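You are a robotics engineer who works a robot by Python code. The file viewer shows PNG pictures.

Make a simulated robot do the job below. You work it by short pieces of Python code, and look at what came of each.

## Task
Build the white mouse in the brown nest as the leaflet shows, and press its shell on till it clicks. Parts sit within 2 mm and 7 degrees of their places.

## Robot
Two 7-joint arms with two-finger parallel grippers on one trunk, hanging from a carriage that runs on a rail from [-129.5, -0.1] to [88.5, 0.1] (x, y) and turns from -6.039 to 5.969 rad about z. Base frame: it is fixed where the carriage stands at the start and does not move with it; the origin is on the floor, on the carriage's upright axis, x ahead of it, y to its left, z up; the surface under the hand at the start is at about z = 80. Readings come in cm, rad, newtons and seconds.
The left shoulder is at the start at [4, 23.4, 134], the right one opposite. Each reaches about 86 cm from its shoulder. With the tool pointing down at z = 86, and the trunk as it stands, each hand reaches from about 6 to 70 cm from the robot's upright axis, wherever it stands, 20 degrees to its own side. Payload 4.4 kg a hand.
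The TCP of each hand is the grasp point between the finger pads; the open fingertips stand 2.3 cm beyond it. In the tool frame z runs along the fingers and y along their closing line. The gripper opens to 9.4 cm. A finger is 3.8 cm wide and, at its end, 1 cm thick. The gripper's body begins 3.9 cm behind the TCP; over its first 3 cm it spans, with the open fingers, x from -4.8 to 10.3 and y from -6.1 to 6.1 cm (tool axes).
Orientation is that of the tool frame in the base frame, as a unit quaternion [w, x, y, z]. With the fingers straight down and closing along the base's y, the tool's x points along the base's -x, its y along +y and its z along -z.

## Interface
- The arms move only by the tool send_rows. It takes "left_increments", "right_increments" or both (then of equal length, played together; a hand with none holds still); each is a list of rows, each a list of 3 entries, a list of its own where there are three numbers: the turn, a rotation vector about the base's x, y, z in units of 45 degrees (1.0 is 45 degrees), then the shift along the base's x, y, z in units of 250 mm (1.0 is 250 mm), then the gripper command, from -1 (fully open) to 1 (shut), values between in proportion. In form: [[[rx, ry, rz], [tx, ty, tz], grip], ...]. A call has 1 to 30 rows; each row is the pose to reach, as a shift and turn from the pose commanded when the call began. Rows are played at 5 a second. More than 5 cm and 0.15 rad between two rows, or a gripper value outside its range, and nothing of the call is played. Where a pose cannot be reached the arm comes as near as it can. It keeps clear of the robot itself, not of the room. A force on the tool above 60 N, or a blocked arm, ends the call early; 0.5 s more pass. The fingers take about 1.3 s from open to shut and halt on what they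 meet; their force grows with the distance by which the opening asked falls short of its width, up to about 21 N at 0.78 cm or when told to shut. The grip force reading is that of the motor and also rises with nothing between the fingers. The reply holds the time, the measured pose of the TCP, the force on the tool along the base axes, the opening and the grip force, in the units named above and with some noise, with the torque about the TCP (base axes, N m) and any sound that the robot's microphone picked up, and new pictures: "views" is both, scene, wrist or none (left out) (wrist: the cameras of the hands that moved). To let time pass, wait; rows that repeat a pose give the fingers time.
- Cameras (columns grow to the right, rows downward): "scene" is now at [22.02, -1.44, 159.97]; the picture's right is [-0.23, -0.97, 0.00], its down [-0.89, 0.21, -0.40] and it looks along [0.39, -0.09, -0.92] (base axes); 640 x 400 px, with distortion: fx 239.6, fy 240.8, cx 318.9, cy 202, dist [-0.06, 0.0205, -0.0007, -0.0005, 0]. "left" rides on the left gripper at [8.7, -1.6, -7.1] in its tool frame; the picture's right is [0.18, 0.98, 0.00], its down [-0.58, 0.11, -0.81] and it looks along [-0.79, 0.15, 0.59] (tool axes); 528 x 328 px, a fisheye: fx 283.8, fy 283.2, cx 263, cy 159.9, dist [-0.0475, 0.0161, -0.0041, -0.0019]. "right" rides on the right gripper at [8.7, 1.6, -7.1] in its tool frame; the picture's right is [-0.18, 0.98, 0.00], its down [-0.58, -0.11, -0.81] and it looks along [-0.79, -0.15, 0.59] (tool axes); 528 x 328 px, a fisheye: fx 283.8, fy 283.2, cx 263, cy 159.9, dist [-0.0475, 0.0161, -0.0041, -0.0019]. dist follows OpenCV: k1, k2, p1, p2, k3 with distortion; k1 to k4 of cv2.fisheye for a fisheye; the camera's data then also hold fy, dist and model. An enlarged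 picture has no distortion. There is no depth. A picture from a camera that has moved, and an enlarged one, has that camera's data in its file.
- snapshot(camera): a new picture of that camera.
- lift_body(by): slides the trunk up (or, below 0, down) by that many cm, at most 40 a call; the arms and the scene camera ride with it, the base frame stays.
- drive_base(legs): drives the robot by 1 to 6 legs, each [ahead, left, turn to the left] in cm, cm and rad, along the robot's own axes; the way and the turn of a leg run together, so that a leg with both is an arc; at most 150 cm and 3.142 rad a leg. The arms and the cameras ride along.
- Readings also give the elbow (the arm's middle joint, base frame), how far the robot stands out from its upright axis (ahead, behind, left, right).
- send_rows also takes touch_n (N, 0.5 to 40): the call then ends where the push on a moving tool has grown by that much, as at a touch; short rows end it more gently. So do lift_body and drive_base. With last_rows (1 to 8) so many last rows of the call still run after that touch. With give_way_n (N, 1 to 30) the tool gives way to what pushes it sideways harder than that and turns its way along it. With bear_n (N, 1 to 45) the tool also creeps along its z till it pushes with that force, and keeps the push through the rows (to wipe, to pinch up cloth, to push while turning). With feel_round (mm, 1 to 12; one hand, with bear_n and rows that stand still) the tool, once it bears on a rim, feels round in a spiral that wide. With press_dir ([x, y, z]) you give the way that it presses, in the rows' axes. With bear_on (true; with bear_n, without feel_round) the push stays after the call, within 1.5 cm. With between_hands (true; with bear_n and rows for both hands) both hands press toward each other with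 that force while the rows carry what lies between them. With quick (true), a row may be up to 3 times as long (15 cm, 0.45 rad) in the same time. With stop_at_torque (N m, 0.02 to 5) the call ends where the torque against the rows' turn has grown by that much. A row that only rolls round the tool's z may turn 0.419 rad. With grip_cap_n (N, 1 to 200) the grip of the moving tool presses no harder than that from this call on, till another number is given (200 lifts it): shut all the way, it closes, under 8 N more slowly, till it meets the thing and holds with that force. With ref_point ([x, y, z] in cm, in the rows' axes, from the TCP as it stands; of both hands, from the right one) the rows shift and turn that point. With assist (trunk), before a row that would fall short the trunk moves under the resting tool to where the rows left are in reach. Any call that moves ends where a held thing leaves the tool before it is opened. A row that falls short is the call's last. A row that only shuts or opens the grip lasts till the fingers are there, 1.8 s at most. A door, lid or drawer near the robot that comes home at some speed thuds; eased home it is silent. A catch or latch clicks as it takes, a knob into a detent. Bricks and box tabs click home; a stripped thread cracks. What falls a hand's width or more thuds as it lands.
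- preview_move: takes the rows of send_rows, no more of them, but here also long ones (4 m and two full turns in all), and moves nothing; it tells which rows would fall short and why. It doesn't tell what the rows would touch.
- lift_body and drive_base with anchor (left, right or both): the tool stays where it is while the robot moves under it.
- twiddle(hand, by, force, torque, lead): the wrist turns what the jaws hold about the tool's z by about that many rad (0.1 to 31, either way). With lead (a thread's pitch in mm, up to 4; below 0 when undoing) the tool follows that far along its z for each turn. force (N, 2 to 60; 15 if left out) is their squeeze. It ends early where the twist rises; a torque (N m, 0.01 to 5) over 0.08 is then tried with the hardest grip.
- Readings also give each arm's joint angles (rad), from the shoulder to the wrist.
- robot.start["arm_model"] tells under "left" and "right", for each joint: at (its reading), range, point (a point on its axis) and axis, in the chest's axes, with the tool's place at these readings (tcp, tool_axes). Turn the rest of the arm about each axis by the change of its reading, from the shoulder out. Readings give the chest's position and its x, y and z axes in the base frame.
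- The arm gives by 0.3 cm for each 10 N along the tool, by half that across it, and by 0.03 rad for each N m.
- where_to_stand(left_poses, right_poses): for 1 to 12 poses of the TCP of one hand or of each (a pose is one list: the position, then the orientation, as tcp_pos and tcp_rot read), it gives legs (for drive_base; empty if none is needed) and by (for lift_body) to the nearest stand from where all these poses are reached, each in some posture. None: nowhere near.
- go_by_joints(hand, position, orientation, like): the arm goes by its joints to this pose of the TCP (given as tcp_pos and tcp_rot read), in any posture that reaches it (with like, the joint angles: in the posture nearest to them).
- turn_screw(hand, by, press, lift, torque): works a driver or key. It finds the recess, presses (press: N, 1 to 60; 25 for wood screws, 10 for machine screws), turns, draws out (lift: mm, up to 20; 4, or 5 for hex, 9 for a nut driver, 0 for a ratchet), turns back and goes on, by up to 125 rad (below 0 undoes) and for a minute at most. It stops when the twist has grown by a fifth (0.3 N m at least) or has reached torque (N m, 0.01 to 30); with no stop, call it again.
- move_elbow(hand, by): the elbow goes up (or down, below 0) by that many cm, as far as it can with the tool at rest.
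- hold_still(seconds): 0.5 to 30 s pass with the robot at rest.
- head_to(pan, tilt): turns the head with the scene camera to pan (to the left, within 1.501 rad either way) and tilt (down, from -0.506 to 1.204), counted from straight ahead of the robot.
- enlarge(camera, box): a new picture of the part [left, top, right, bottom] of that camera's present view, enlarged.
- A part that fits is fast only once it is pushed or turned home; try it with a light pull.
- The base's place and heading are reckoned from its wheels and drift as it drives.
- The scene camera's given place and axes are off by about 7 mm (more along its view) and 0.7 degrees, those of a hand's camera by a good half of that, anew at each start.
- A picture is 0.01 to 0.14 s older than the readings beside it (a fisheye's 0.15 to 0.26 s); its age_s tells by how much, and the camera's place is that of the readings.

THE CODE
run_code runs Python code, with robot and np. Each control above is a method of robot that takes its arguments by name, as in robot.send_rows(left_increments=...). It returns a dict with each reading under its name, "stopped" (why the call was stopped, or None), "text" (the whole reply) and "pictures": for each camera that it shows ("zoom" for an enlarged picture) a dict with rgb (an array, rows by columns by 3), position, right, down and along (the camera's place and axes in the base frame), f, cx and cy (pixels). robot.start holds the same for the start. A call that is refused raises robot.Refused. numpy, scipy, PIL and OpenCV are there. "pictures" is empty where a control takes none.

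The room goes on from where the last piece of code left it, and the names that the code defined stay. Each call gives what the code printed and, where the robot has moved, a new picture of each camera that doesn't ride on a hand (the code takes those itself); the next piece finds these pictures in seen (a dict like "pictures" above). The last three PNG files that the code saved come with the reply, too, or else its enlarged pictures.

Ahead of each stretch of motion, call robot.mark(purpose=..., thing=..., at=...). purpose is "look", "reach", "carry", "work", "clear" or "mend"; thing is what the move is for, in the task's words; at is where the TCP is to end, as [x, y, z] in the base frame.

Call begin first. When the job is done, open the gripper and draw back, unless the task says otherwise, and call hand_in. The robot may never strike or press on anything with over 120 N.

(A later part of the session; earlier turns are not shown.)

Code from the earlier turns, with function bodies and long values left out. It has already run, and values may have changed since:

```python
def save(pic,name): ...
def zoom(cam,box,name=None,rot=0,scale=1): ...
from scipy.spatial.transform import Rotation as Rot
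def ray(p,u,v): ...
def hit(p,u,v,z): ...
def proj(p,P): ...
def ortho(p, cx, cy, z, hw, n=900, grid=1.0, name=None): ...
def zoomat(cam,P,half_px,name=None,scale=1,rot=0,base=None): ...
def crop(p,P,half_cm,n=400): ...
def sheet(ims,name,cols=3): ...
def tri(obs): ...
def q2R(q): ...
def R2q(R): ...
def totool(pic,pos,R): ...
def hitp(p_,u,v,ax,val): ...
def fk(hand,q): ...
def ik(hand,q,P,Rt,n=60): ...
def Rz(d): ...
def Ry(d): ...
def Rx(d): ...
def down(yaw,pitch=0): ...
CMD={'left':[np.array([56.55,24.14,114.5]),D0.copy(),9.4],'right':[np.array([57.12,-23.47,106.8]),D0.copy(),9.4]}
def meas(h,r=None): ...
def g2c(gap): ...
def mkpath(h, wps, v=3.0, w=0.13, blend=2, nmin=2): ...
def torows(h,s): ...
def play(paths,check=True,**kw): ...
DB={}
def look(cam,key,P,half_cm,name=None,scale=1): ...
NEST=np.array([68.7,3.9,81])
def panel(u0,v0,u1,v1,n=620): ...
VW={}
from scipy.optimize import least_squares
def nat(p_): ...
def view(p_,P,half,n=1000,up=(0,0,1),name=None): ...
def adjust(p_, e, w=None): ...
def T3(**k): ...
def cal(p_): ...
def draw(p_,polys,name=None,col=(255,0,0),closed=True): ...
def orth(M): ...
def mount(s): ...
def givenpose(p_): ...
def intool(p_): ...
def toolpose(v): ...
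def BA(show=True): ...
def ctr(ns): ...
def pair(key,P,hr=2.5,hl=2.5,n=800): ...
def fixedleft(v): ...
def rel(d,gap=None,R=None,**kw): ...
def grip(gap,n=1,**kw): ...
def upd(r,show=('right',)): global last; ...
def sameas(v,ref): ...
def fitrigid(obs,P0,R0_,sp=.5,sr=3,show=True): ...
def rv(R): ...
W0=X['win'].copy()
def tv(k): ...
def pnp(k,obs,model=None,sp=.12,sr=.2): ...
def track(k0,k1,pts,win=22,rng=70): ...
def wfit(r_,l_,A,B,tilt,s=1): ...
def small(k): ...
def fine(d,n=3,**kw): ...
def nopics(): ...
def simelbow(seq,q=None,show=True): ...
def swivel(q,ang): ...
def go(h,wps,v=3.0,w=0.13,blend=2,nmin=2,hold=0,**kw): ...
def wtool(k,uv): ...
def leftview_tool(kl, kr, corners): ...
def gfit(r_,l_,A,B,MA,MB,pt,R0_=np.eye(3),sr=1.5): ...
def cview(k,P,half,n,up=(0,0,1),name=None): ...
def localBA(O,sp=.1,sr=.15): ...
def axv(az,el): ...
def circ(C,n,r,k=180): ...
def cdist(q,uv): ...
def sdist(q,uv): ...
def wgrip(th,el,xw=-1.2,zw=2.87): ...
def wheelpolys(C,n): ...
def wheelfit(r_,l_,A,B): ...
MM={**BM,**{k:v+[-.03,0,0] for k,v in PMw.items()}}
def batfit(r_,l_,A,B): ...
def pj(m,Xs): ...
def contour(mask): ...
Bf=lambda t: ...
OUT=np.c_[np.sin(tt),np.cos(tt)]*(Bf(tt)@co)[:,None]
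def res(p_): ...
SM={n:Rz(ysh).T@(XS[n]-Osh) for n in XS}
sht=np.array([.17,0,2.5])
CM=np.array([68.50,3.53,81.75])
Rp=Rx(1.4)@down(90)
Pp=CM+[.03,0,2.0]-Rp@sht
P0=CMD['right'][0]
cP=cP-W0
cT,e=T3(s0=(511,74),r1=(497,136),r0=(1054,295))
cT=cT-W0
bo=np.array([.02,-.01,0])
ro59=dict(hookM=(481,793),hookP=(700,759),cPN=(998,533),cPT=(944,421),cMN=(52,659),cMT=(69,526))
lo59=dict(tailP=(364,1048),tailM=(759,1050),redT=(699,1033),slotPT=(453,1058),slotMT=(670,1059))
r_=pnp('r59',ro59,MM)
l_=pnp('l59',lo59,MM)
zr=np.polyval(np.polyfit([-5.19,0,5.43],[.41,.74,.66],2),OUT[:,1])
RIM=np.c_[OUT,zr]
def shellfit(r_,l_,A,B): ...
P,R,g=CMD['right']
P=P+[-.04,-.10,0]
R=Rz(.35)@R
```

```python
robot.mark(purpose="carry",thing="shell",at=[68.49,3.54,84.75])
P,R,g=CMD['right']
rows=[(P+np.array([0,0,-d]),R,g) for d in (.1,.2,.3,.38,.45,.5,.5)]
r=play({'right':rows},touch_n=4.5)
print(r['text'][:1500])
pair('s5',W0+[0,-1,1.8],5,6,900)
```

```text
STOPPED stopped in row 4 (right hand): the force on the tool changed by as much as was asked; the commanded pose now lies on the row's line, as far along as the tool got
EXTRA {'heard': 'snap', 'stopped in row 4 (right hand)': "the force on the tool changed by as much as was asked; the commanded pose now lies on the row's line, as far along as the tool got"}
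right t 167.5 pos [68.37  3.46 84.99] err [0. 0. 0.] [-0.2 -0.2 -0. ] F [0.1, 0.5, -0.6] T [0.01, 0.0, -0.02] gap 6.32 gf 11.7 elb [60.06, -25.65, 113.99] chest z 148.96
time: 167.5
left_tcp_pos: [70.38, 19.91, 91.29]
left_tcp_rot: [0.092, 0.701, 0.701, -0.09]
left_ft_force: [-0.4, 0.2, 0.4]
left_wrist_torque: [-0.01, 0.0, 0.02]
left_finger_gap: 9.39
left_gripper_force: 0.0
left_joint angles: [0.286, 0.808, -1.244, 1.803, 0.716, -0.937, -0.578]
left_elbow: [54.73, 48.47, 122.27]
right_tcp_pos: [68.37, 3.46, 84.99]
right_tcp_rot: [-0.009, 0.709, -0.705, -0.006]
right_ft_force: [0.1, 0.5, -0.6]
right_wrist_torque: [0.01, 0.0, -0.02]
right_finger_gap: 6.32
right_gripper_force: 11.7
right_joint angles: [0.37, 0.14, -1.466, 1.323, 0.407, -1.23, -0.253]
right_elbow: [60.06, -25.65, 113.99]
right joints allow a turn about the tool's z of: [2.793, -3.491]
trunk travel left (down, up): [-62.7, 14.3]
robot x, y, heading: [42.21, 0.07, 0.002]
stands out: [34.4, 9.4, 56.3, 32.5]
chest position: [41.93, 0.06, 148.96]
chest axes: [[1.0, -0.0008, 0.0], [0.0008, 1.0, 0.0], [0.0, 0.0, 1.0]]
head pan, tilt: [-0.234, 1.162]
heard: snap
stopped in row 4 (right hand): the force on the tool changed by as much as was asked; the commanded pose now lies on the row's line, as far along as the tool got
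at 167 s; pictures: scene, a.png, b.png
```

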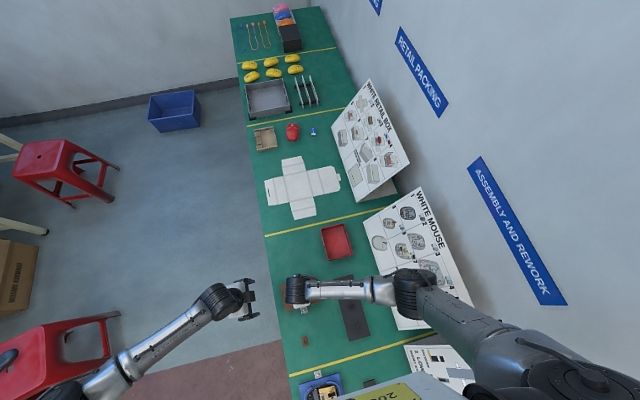

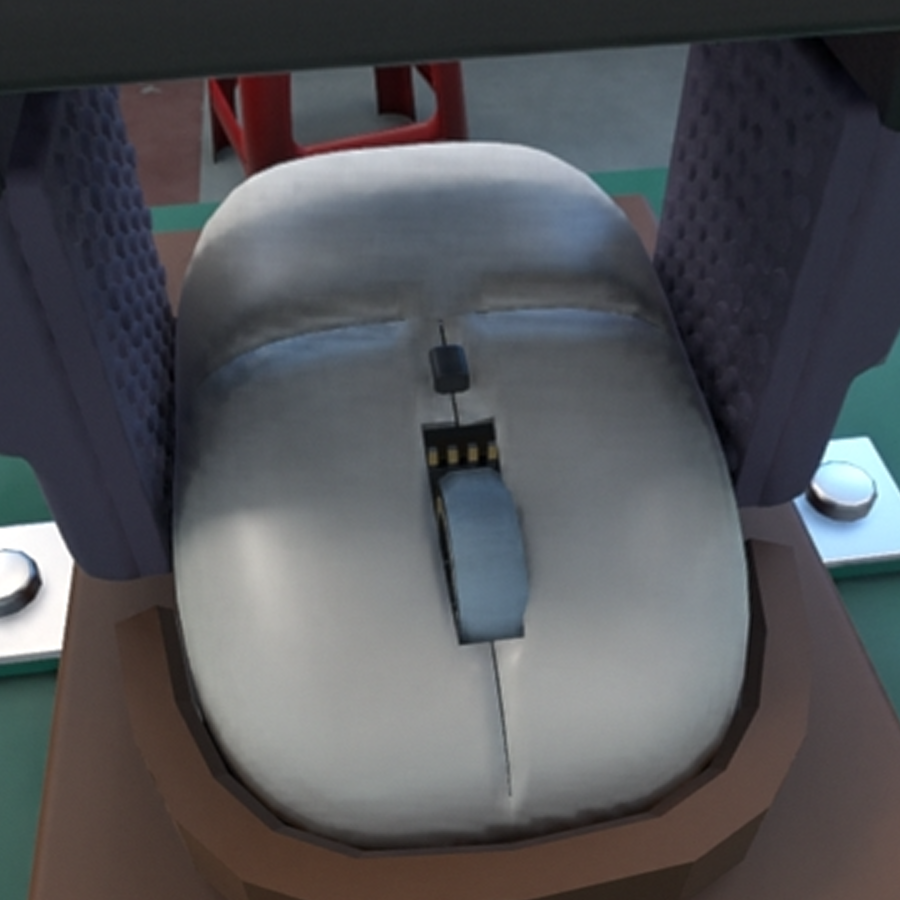

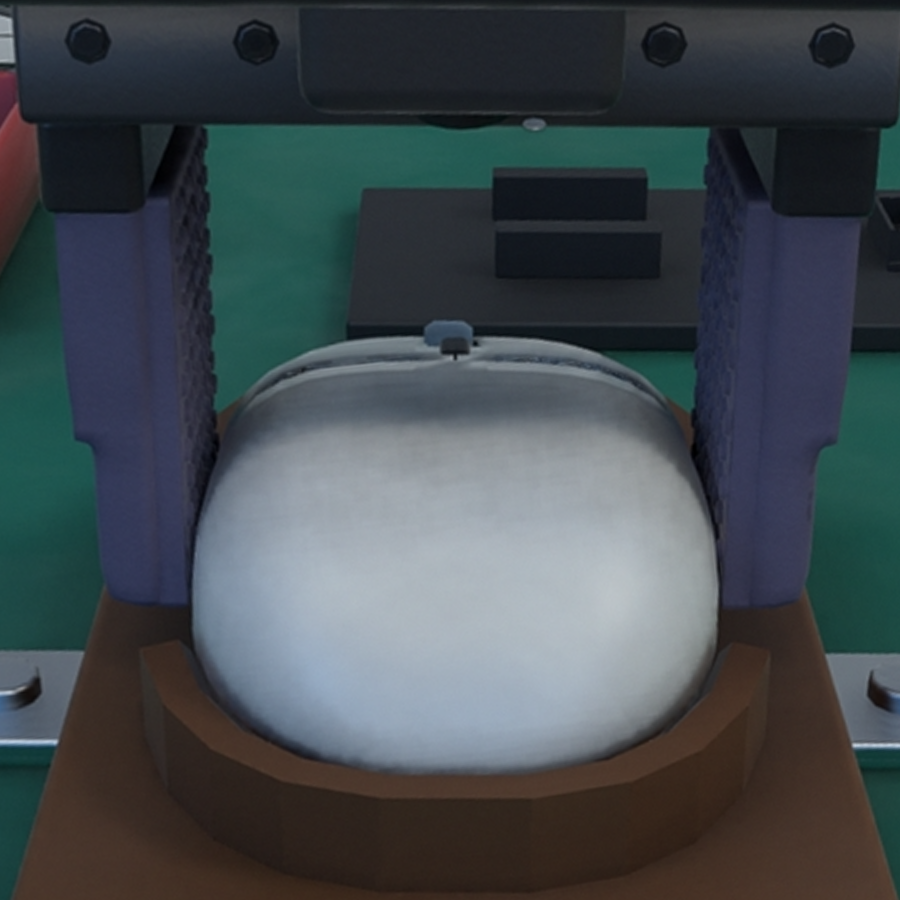

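```python
print(list(VW.keys())[-14:])
pair('s6',W0+[0,-2,2.7],2.2,2.2,900)
```

```text
['l55', 'sh_0', 'sh_1', 'l56', 'r57', 's57', 'l57', 'r58', 'r59', 'l59', 'r60', 'l60', 'rs5', 'ls5']
at 167 s; pictures: a.png, b.png
```

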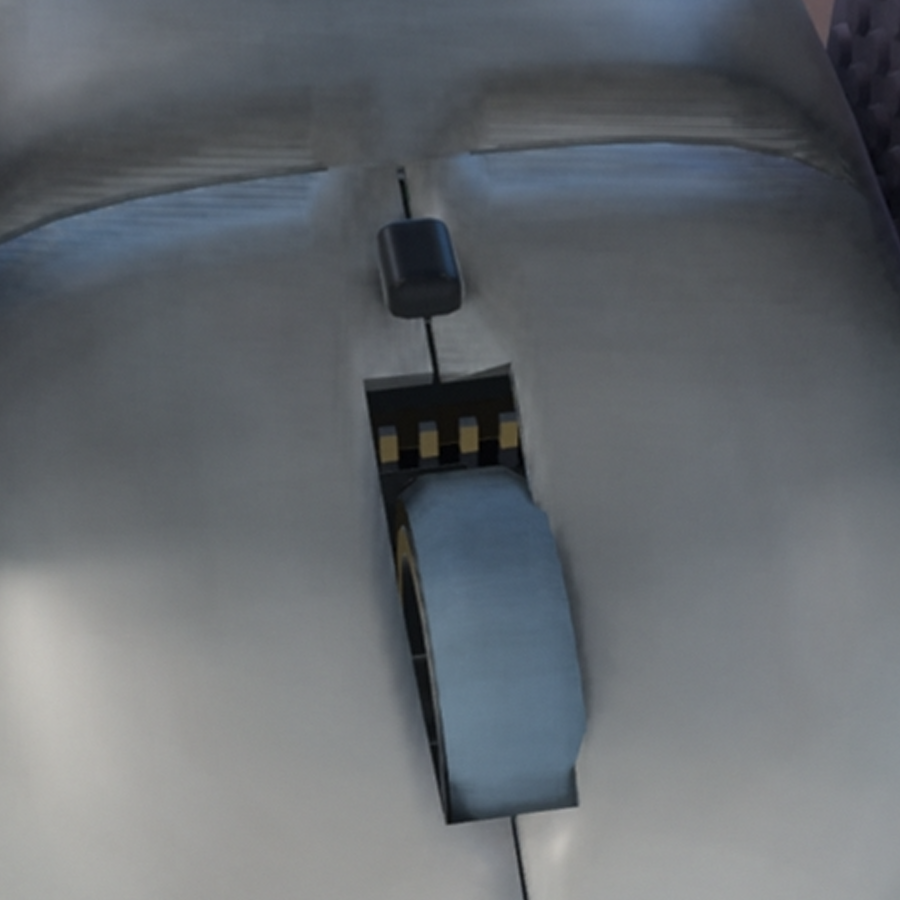

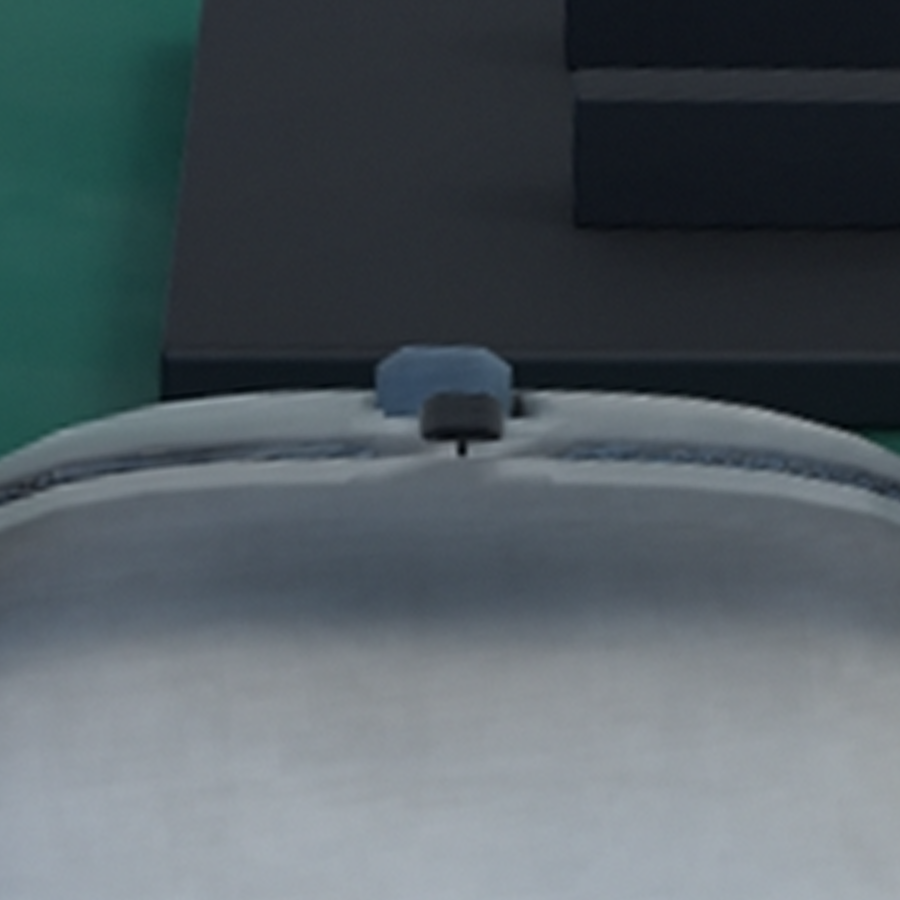

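```python
a=cal(VW['rs6']);b=cal(VW['ls6'])
X,res=tri([(a,420,253),(b,462,406)]);print('DPI top',X-W0,res)
print('from left only', hitp(b,462,406,1,W0[1]-1.25)-W0)
print('wheel top from left only', hitp(b,445,347,1,W0[1]-3.2)-W0)
r=robot.hold_still(seconds=1.0);print(r['right_mean force'], r.get('heard'))
z=robot.enlarge(camera='scene',box=[360,180,480,335])
from PIL import Image
Image.fromarray(z['pictures']['zoom']['rgb']).save('c.png')
print([k for k in DB if 'leaf' in str(k) or 'lf' in str(k)])
import glob; print(sorted(glob.glob('*.png')))
```

```text
DPI top [-0.038 -1.129  3.281] [0.019, 0.019]
from left only [-0.056 -1.25   3.23 ]
wheel top from left only [ 0.023 -3.2    2.758]
[0.01, -0.44, -0.95] None
[]
['a.png', 'b.png', 'c.png']
at 168 s; pictures: scene, c.png
```

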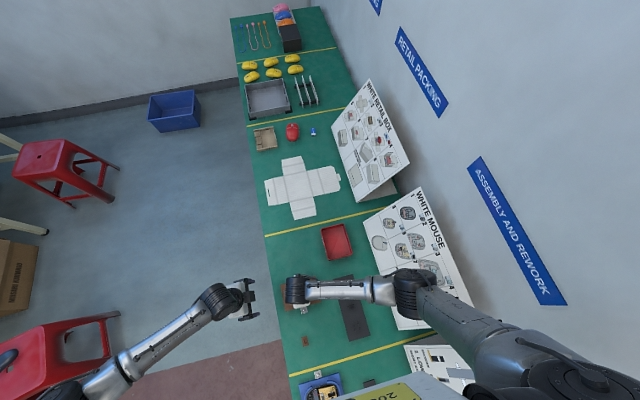

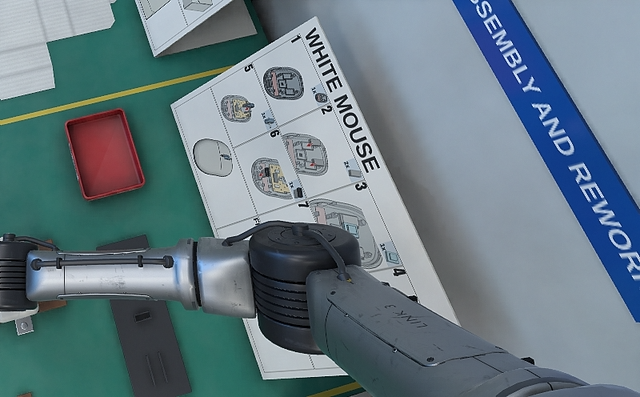

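```python
P,R,g=CMD['right']
P0=np.array([68.47,3.52,84.94])
robot.mark(purpose="work",thing="shell",at=[68.47,3.52,84.45])
rows=[(P0+np.array([0,0,-d]),R,g) for d in (.08,.16,.24,.32,.4,.48,.48,.48)]
r=play({'right':rows},touch_n=22)
pair('s7',W0+[0,-2,2.7],2.2,2.2,900)
t1=track('rs6','rs7',{'dpi':(420,253),'c1':(447,822),'c2':(577,804),'pin':(430,440)})
t2=track('ls6','ls7',{'dpi':(462,420),'wheel':(445,350),'tray':(575,226)},win=16)
```

```text
EXTRA {'right_mean force': [-4.46, -4.63, 12.6]}
right t 170.2 pos [68.39  3.46 84.94] err [-0.08 -0.06  0.48] [-0.2 -0.1 -0. ] F [-3.2, -5.4, 12.6] T [0.08, 0.08, -0.01] gap 6.32 gf 12.0 elb [60.03, -25.48, 114.16] chest z 148.97
{'dpi': (12, 12), 'c1': (6, 6), 'c2': (4, 8), 'pin': (50, 6)}
{'dpi': (-32, 25), 'wheel': (-20, 27), 'tray': (-17, 16)}
at 170 s; pictures: scene, a.png, b.png
```

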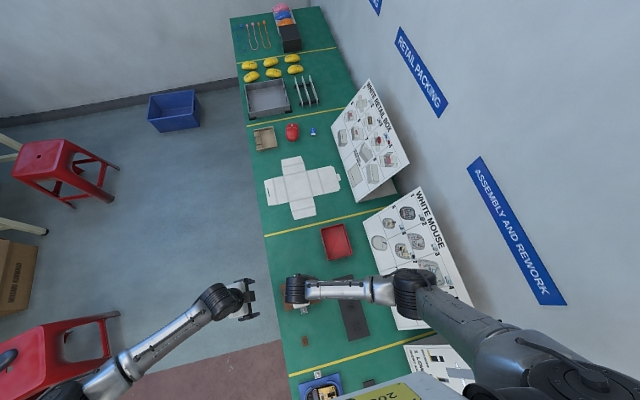

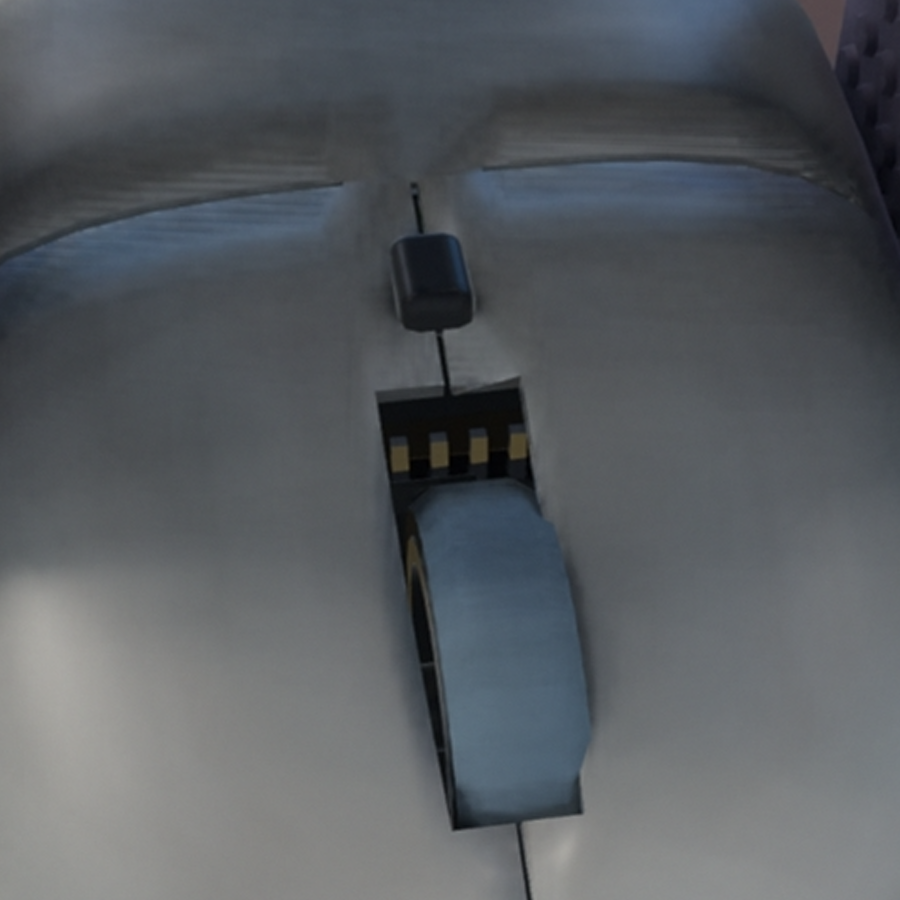

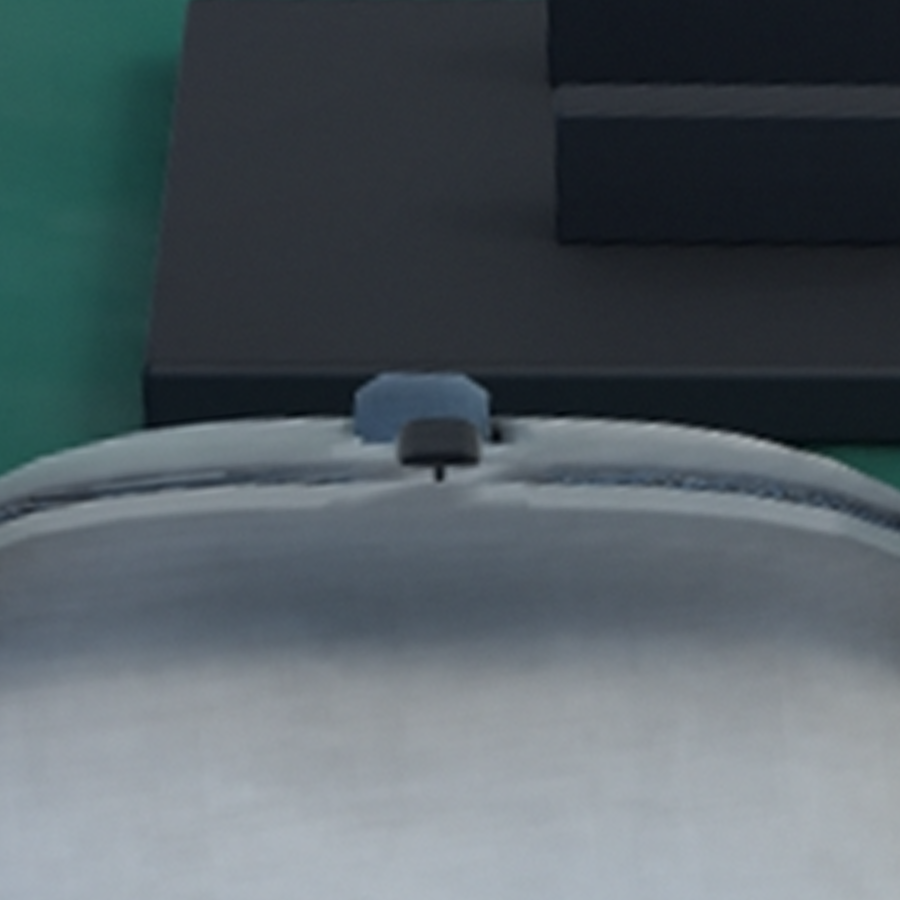

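```python
P,R,g=CMD['right']
robot.mark(purpose="work",thing="shell",at=[68.47,3.52,85.30])
rows=[(np.array([68.47,3.52,z]),R,g) for z in (84.75,85.05,85.30,85.30,85.30,85.30,85.30)]
r=play({'right':rows})
pair('s8',W0+[0,-2,2.7],2.2,2.2,900)
t1=track('rs7','rs8',{'dpi':(432,265),'c1':(453,828),'c2':(581,812),'wh':(425,495),'sl':(378,392)},rng=90)
t2=track('ls7','ls8',{'dpi':(440,445),'wheel':(423,377),'tray':(558,242)},win=45,rng=95)
pair('s9',W0+[0,-1,1.8],5,6,900)
Image.fromarray(np.hstack([VW['rs8']['rgb'],VW['ls8']['rgb']])).save('c.png')
```

```text
EXTRA {'right_mean force': [-1.47, -0.78, -0.78]}
right t 171.7 pos [68.61  3.6  85.44] err [0.14 0.08 0.14] [-0.3 -0.  -0. ] F [-0.9, -0.5, -0.2] T [-0.06, 0.05, 0.03] gap 6.32 gf 11.9 elb [59.93, -25.53, 114.05] chest z 148.97
{'dpi': (-20, -76), 'c1': (-12, -60), 'c2': (-9, -62), 'wh': (-17, -68), 'sl': (-20, -70)}
{'dpi': (6, -69), 'wheel': (6, -67), 'tray': (15, 0)}
at 172 s; pictures: scene, a.png, b.png, c.png
```

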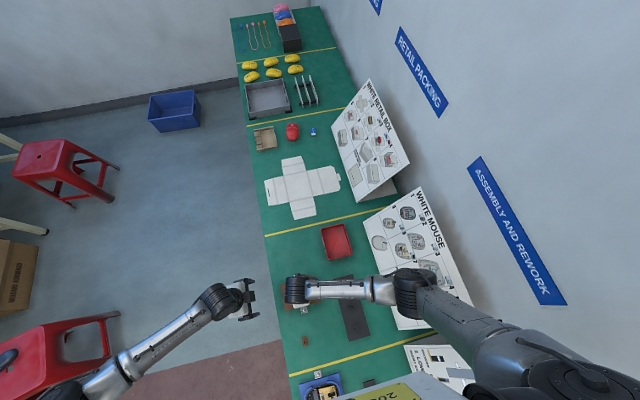

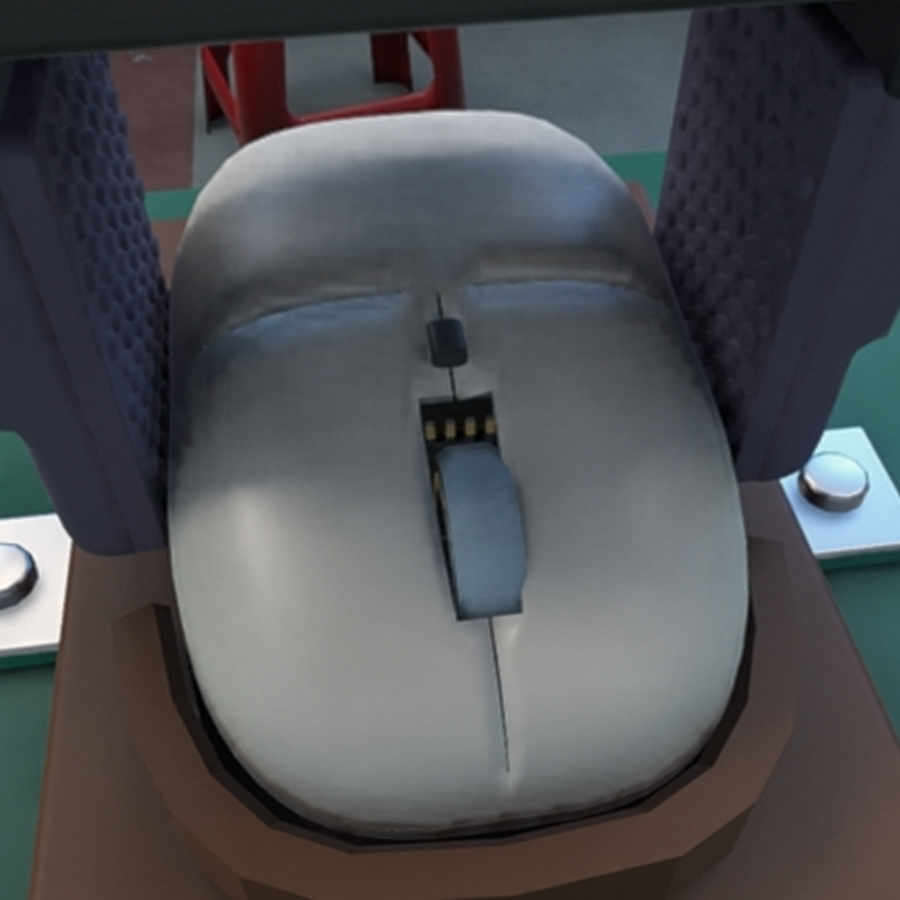

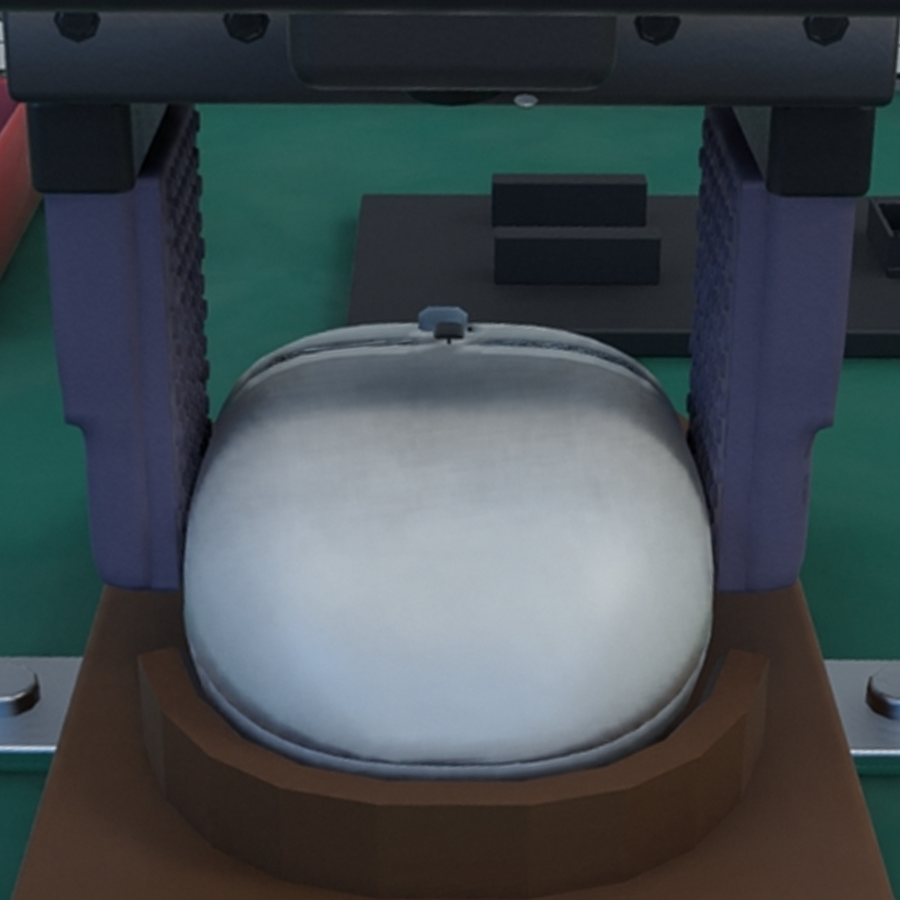

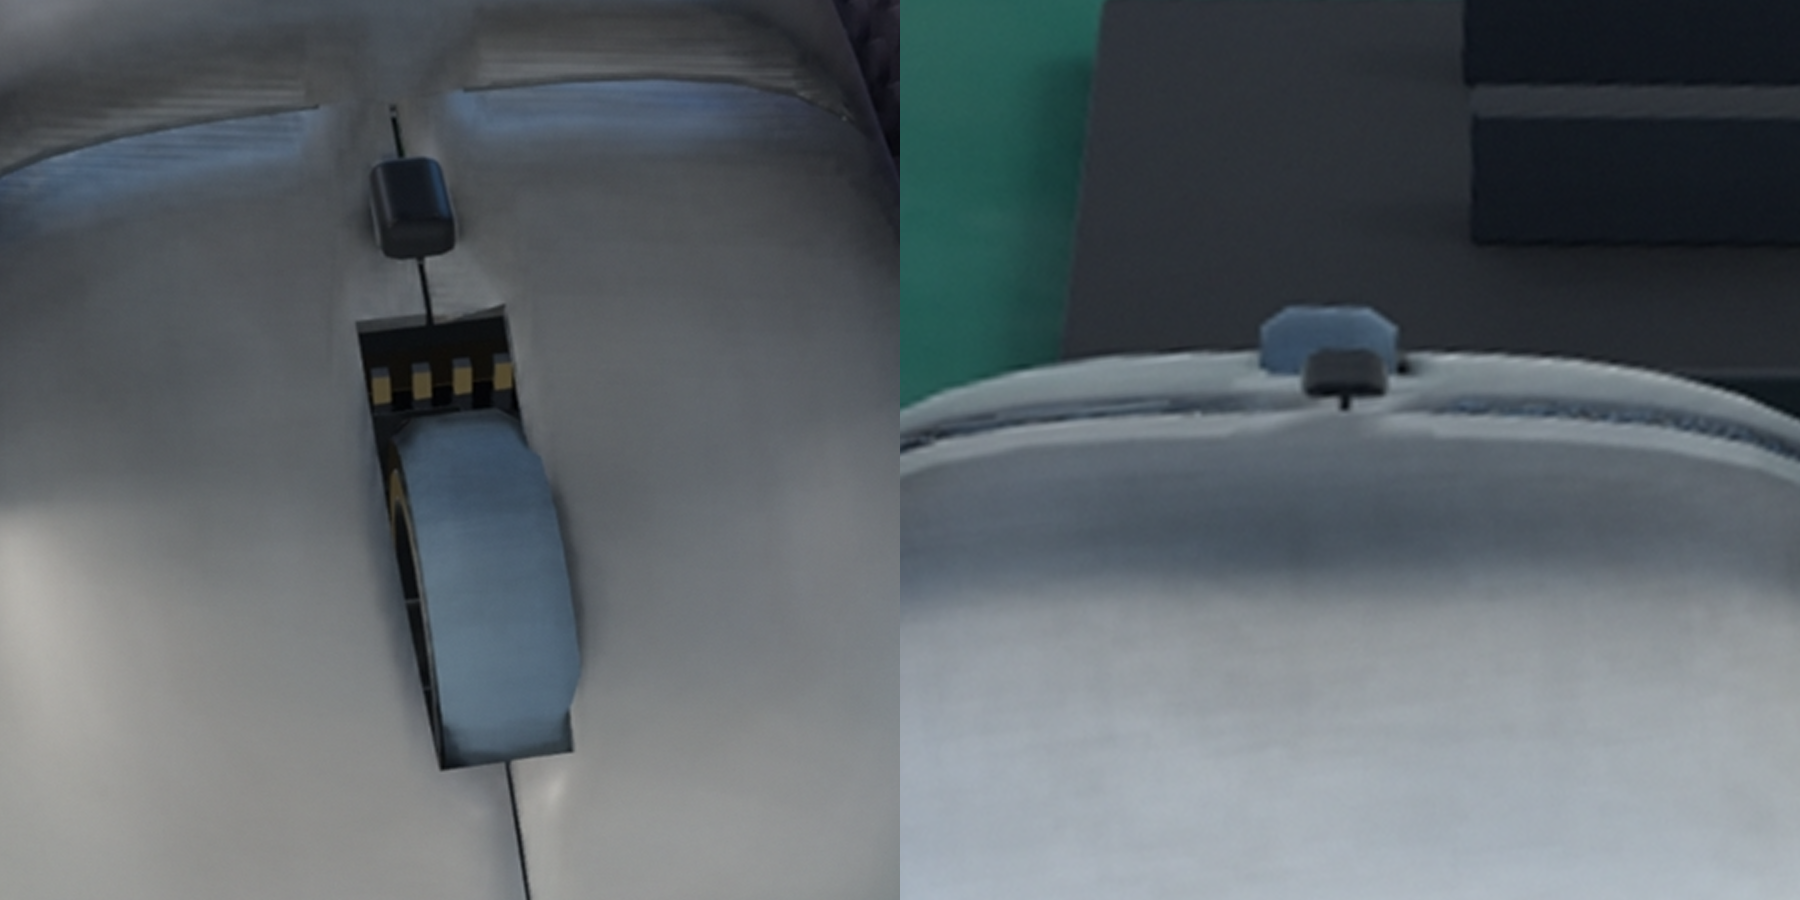

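```python
pair('s10',W0+[0,4.6,1.1],0,3.2,1000)
pair('s11',W0+[0,-4.8,1.1],3.2,0,1000)
print([ (k) for k in DB.keys()])
```

```text
['r1_nest', 'tmp', 's2_w1', 's2_w2', 's2_lens', 's2_pcb', 's2_wheel', 's2_rx', 's2_bat', 's2_shell', 's2_nest', 'r1_pcb', 'r1_wheel', 'r1_rx', 'r1_bat', 'r1_w1', 'r1_shell', 'l1_nest', 'l2_nest', 'r2_w1', 's3_w1', 's3_w2', 's3_lens', 's3_pcb', 's3_wheel', 's3_rx', 's3_bat', 's3_shell', 's3_nest', 'l2_nest2', 'l2_w1', 'l2_fing', 'r2_fing', 'r3', 'l3', 'r4', 'l4', 'r5', 'l5', 'r6', 'l6', 'r7', 'l7', 'r8', 'l8', 'r9', 'l9', 'r10', 'l10', 'l11', 'r11_wheel', 'r11_rx', 'r11_shell', 'l11_wheel', 'l11_rx', 'l11_shell', 'l11_pcb', 'r12_pcb', 'r12_bat', 'r12_wheel', 'r12_rx', 'r13_w2', 'r13_pcb', 'r14', 'r15', 'l15', 'r16', 'l16', 'l17', 'r18', 'l18', 'l18_nest', 's18_nest', 'r19', 'l19', 'r20', 'l20', 'r21', 'l21', 'r22', 'l22', 'r23', 'l23', 'r24', 'l24_nest', 's24_nest', 'r25', 'r26', 'l26', 'r27', 'l27', 'r0_wheel', 'l28', 'r30', 'l30', 'r31', 'l31', 'r32', 'l32', 'r33', 'l33', 'r34', 'l34', 'r35', 'l35', 'r36', 'l36', 'r37', 'l37', 'r38', 'l38', 'r39', 'l39', 's40_rx', 'l40', 'r41', 'l41_nest', 's41_nest', 'r42', 'l42', 'r43', 'l43', 's44_bat', 'l44_bat', 'l44', 'r45', 'l45_nest', 'r46', 'l46', 'r47', 'l47', 'r48', 'l48', 'r49', 'l49', 'r50', 'l50', 'r51', 'l51', 'r52', 'l52', 'r53', 'l53', 's53_shell', 'l54', 'r55', 'l55', 's56_shell', 'l56_shell', 's0_shell', 'l56', 'r57', 'l57_nest', 's57_nest', 'r58', 'r59', 'l59', 'r60', 'l60', 'rs5', 'ls5', 'rs6', 'ls6', 'rs7', 'ls7', 'rs8', 'ls8', 'rs9', 'ls9', 'ls10', 'rs11']
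at 172 s; pictures: b.png, a.png
```

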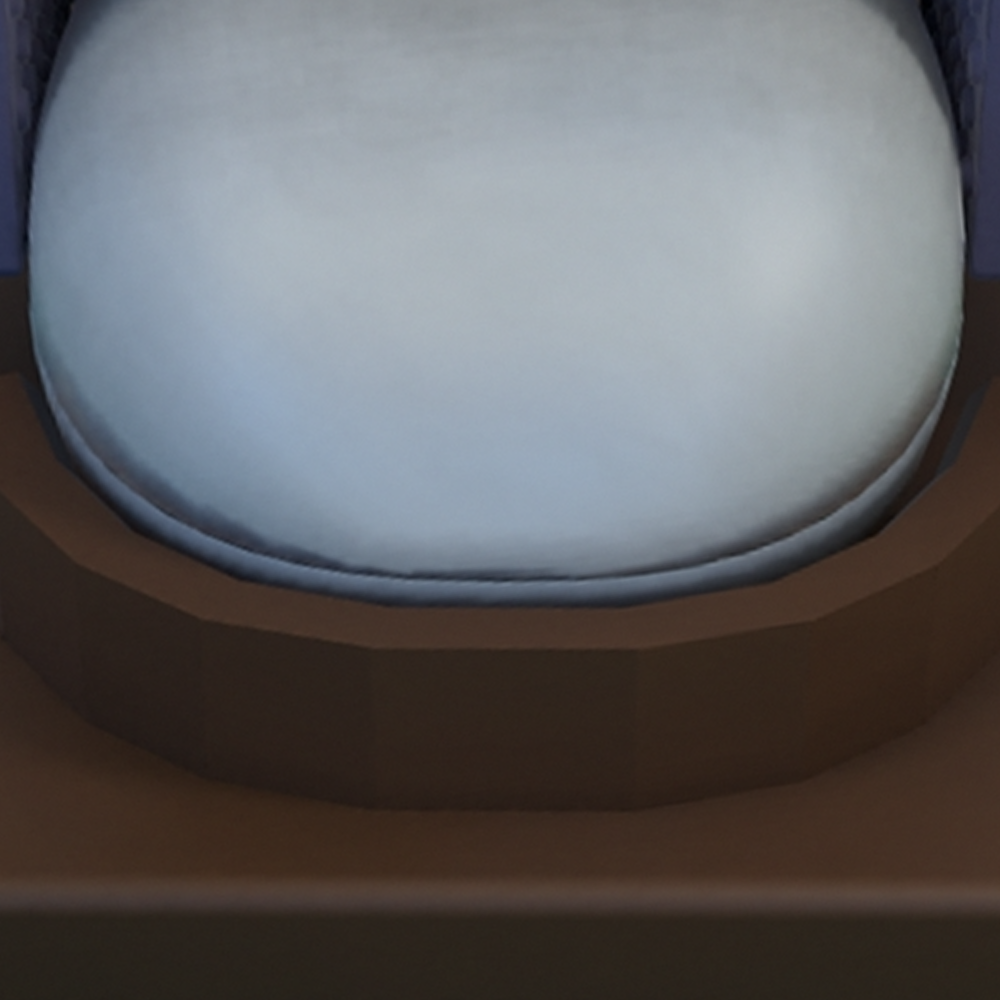

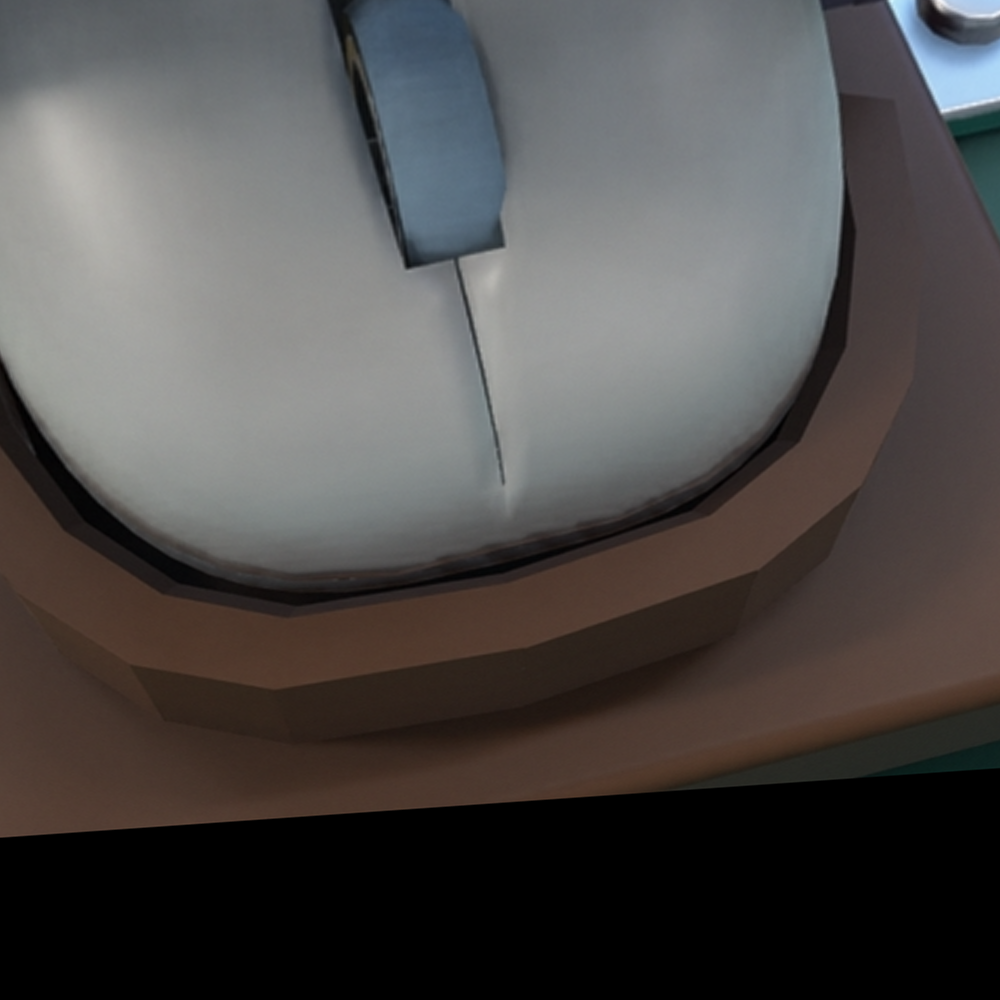

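```python
P,R,g=CMD['right']
robot.mark(purpose="carry",thing="white mouse",at=[68.42,3.49,84.84])
rows=[(np.array([68.44,3.50,85.05]),R,g)]+[(np.array([68.42,3.49,84.84]),R,g)]*3
r=play({'right':rows})
if not r['stopped'] and r['right_ft_force'][2]>-0.3:
    robot.mark(purpose="clear",thing="white mouse",at=[68.42,1.5,96.0])
    r=grip(7.8,1)
    r=go('right',[(np.array([68.42,3.49,88.5]),None,8.6),(np.array([68.42,1.5,96.0]),None,9.4)],v=2.2,hold=2)
pair('s12',W0+[0,0,1.5],6.5,6.5,900)
look('scene','sfin',NEST,8); cview('sfin',W0+[0,0,.8],7,900,(1,0,0),'c.png');None
```

```text
EXTRA {'right_mean force': [-1.42, -2.1, 1.76]}
right t 172.6 pos [68.48  3.53 84.91] err [0.06 0.04 0.07] [-0.3 -0.  -0.2] F [-1.4, -2.4, 0.9] T [0.0, 0.05, 0.0] gap 6.32 gf 12.0 elb [59.95, -25.46, 114.19] chest z 148.96
EXTRA {'right_mean force': [-0.33, -1.24, 0.93]}
right t 173.4 pos [68.49  3.69 84.98] err [0.07 0.2  0.14] [-0.3 -0.  -0.2] F [0.4, 0.1, 0.6] T [-0.01, 0.02, 0.01] gap 7.82 gf 0.1 elb [59.95, -25.46, 114.19] chest z 148.96
EXTRA {'right_mean force': [-0.16, -0.09, 0.44]}
right t 175.5 pos [68.55  1.75 96.17] err [0.13 0.25 0.17] [-0.  -0.1 -0.2] F [0.3, 0.1, -0.5] T [-0.02, 0.0, 0.01] gap 9.41 gf 0.0 elb [61.2, -30.42, 115.45] chest z 148.97
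at 176 s; pictures: scene, a.png, b.png, c.png
```

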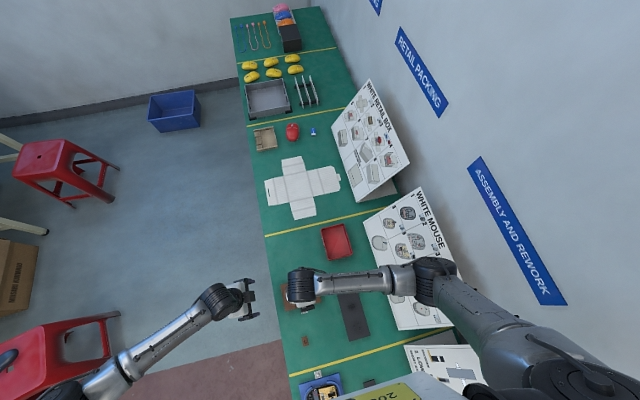

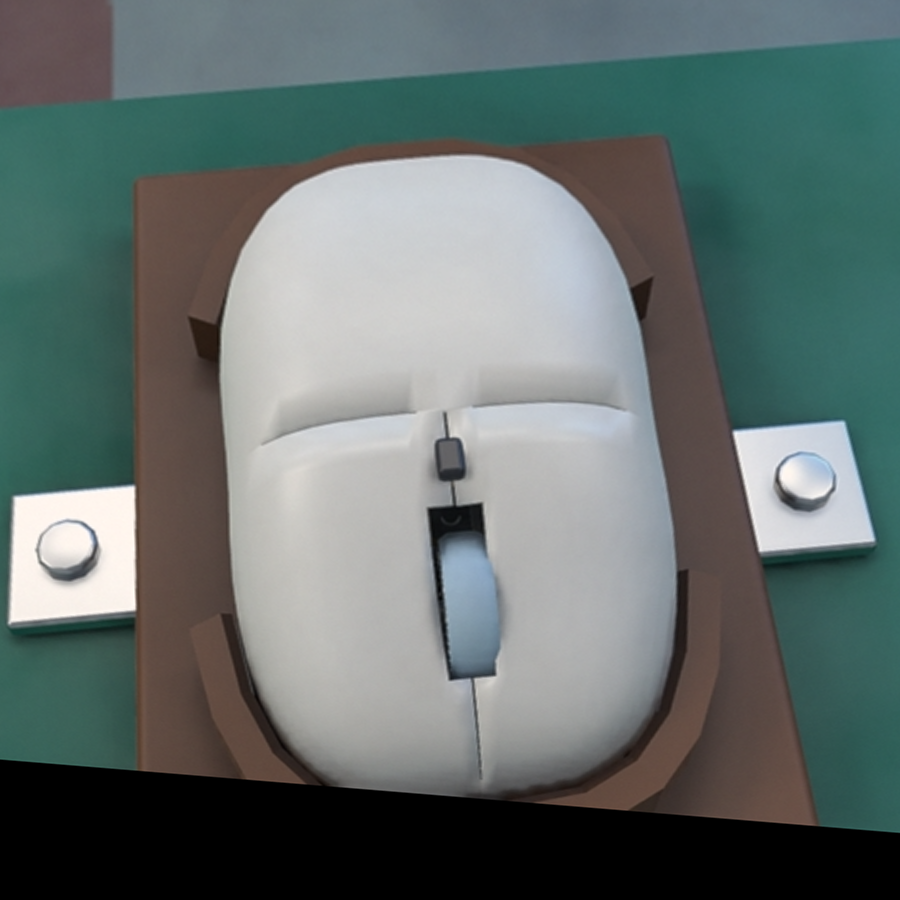

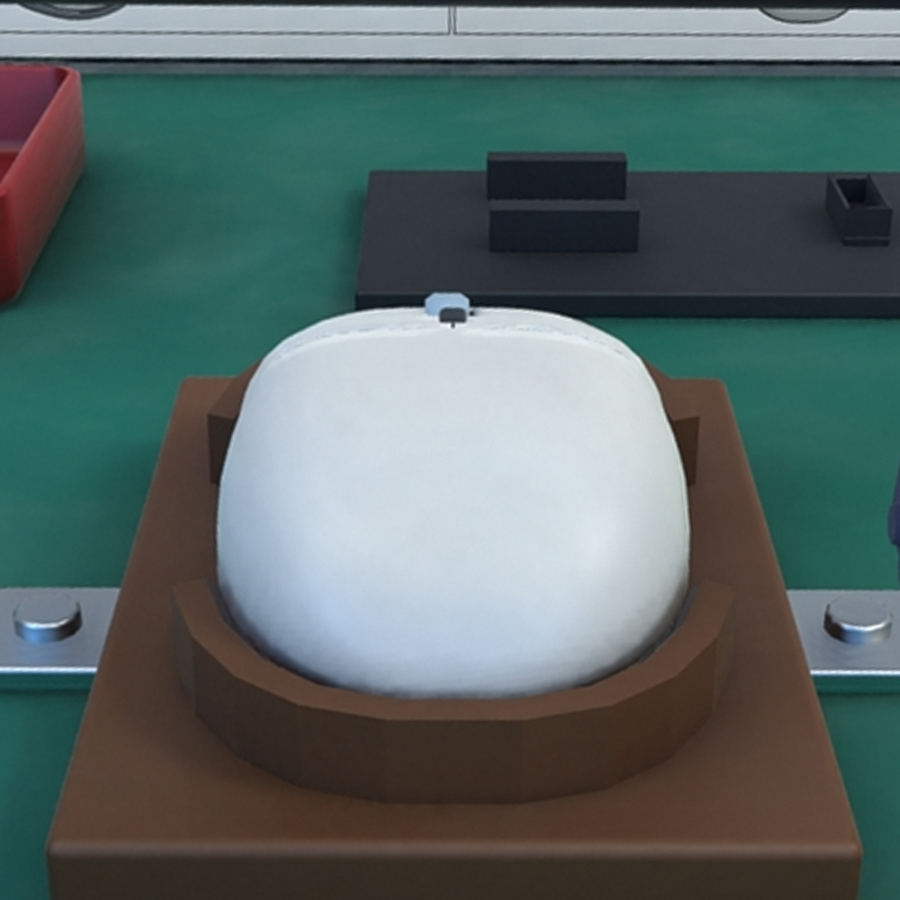

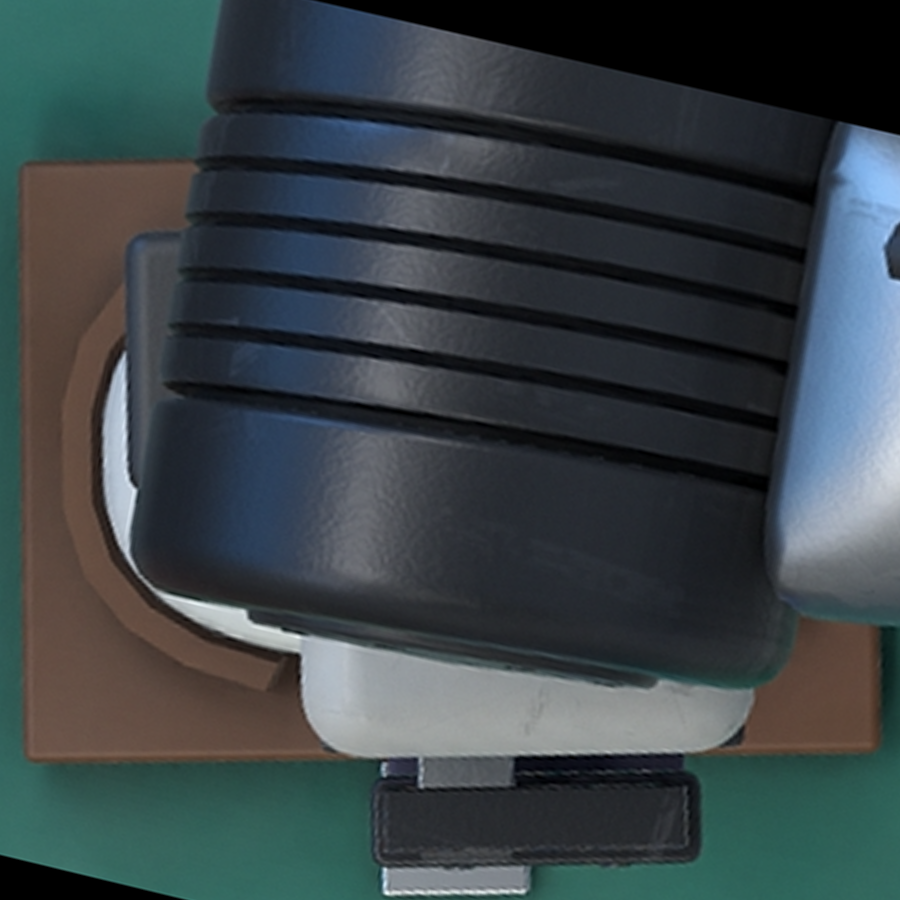

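```python
z=robot.enlarge(camera='scene',box=[270,200,470,380]);Image.fromarray(z['pictures']['zoom']['rgb']).resize((1280,800)).save('a.png')
l=robot.snapshot(camera='left')['pictures']['left'];Image.fromarray(l['rgb']).resize((1320,820)).save('b.png')
z=robot.enlarge(camera='left',box=[120,0,420,170]);Image.fromarray(z['pictures']['zoom']['rgb']).resize((1200,745)).save('c.png')
```

```text
at 176 s; pictures: a.png, b.png, c.png
```

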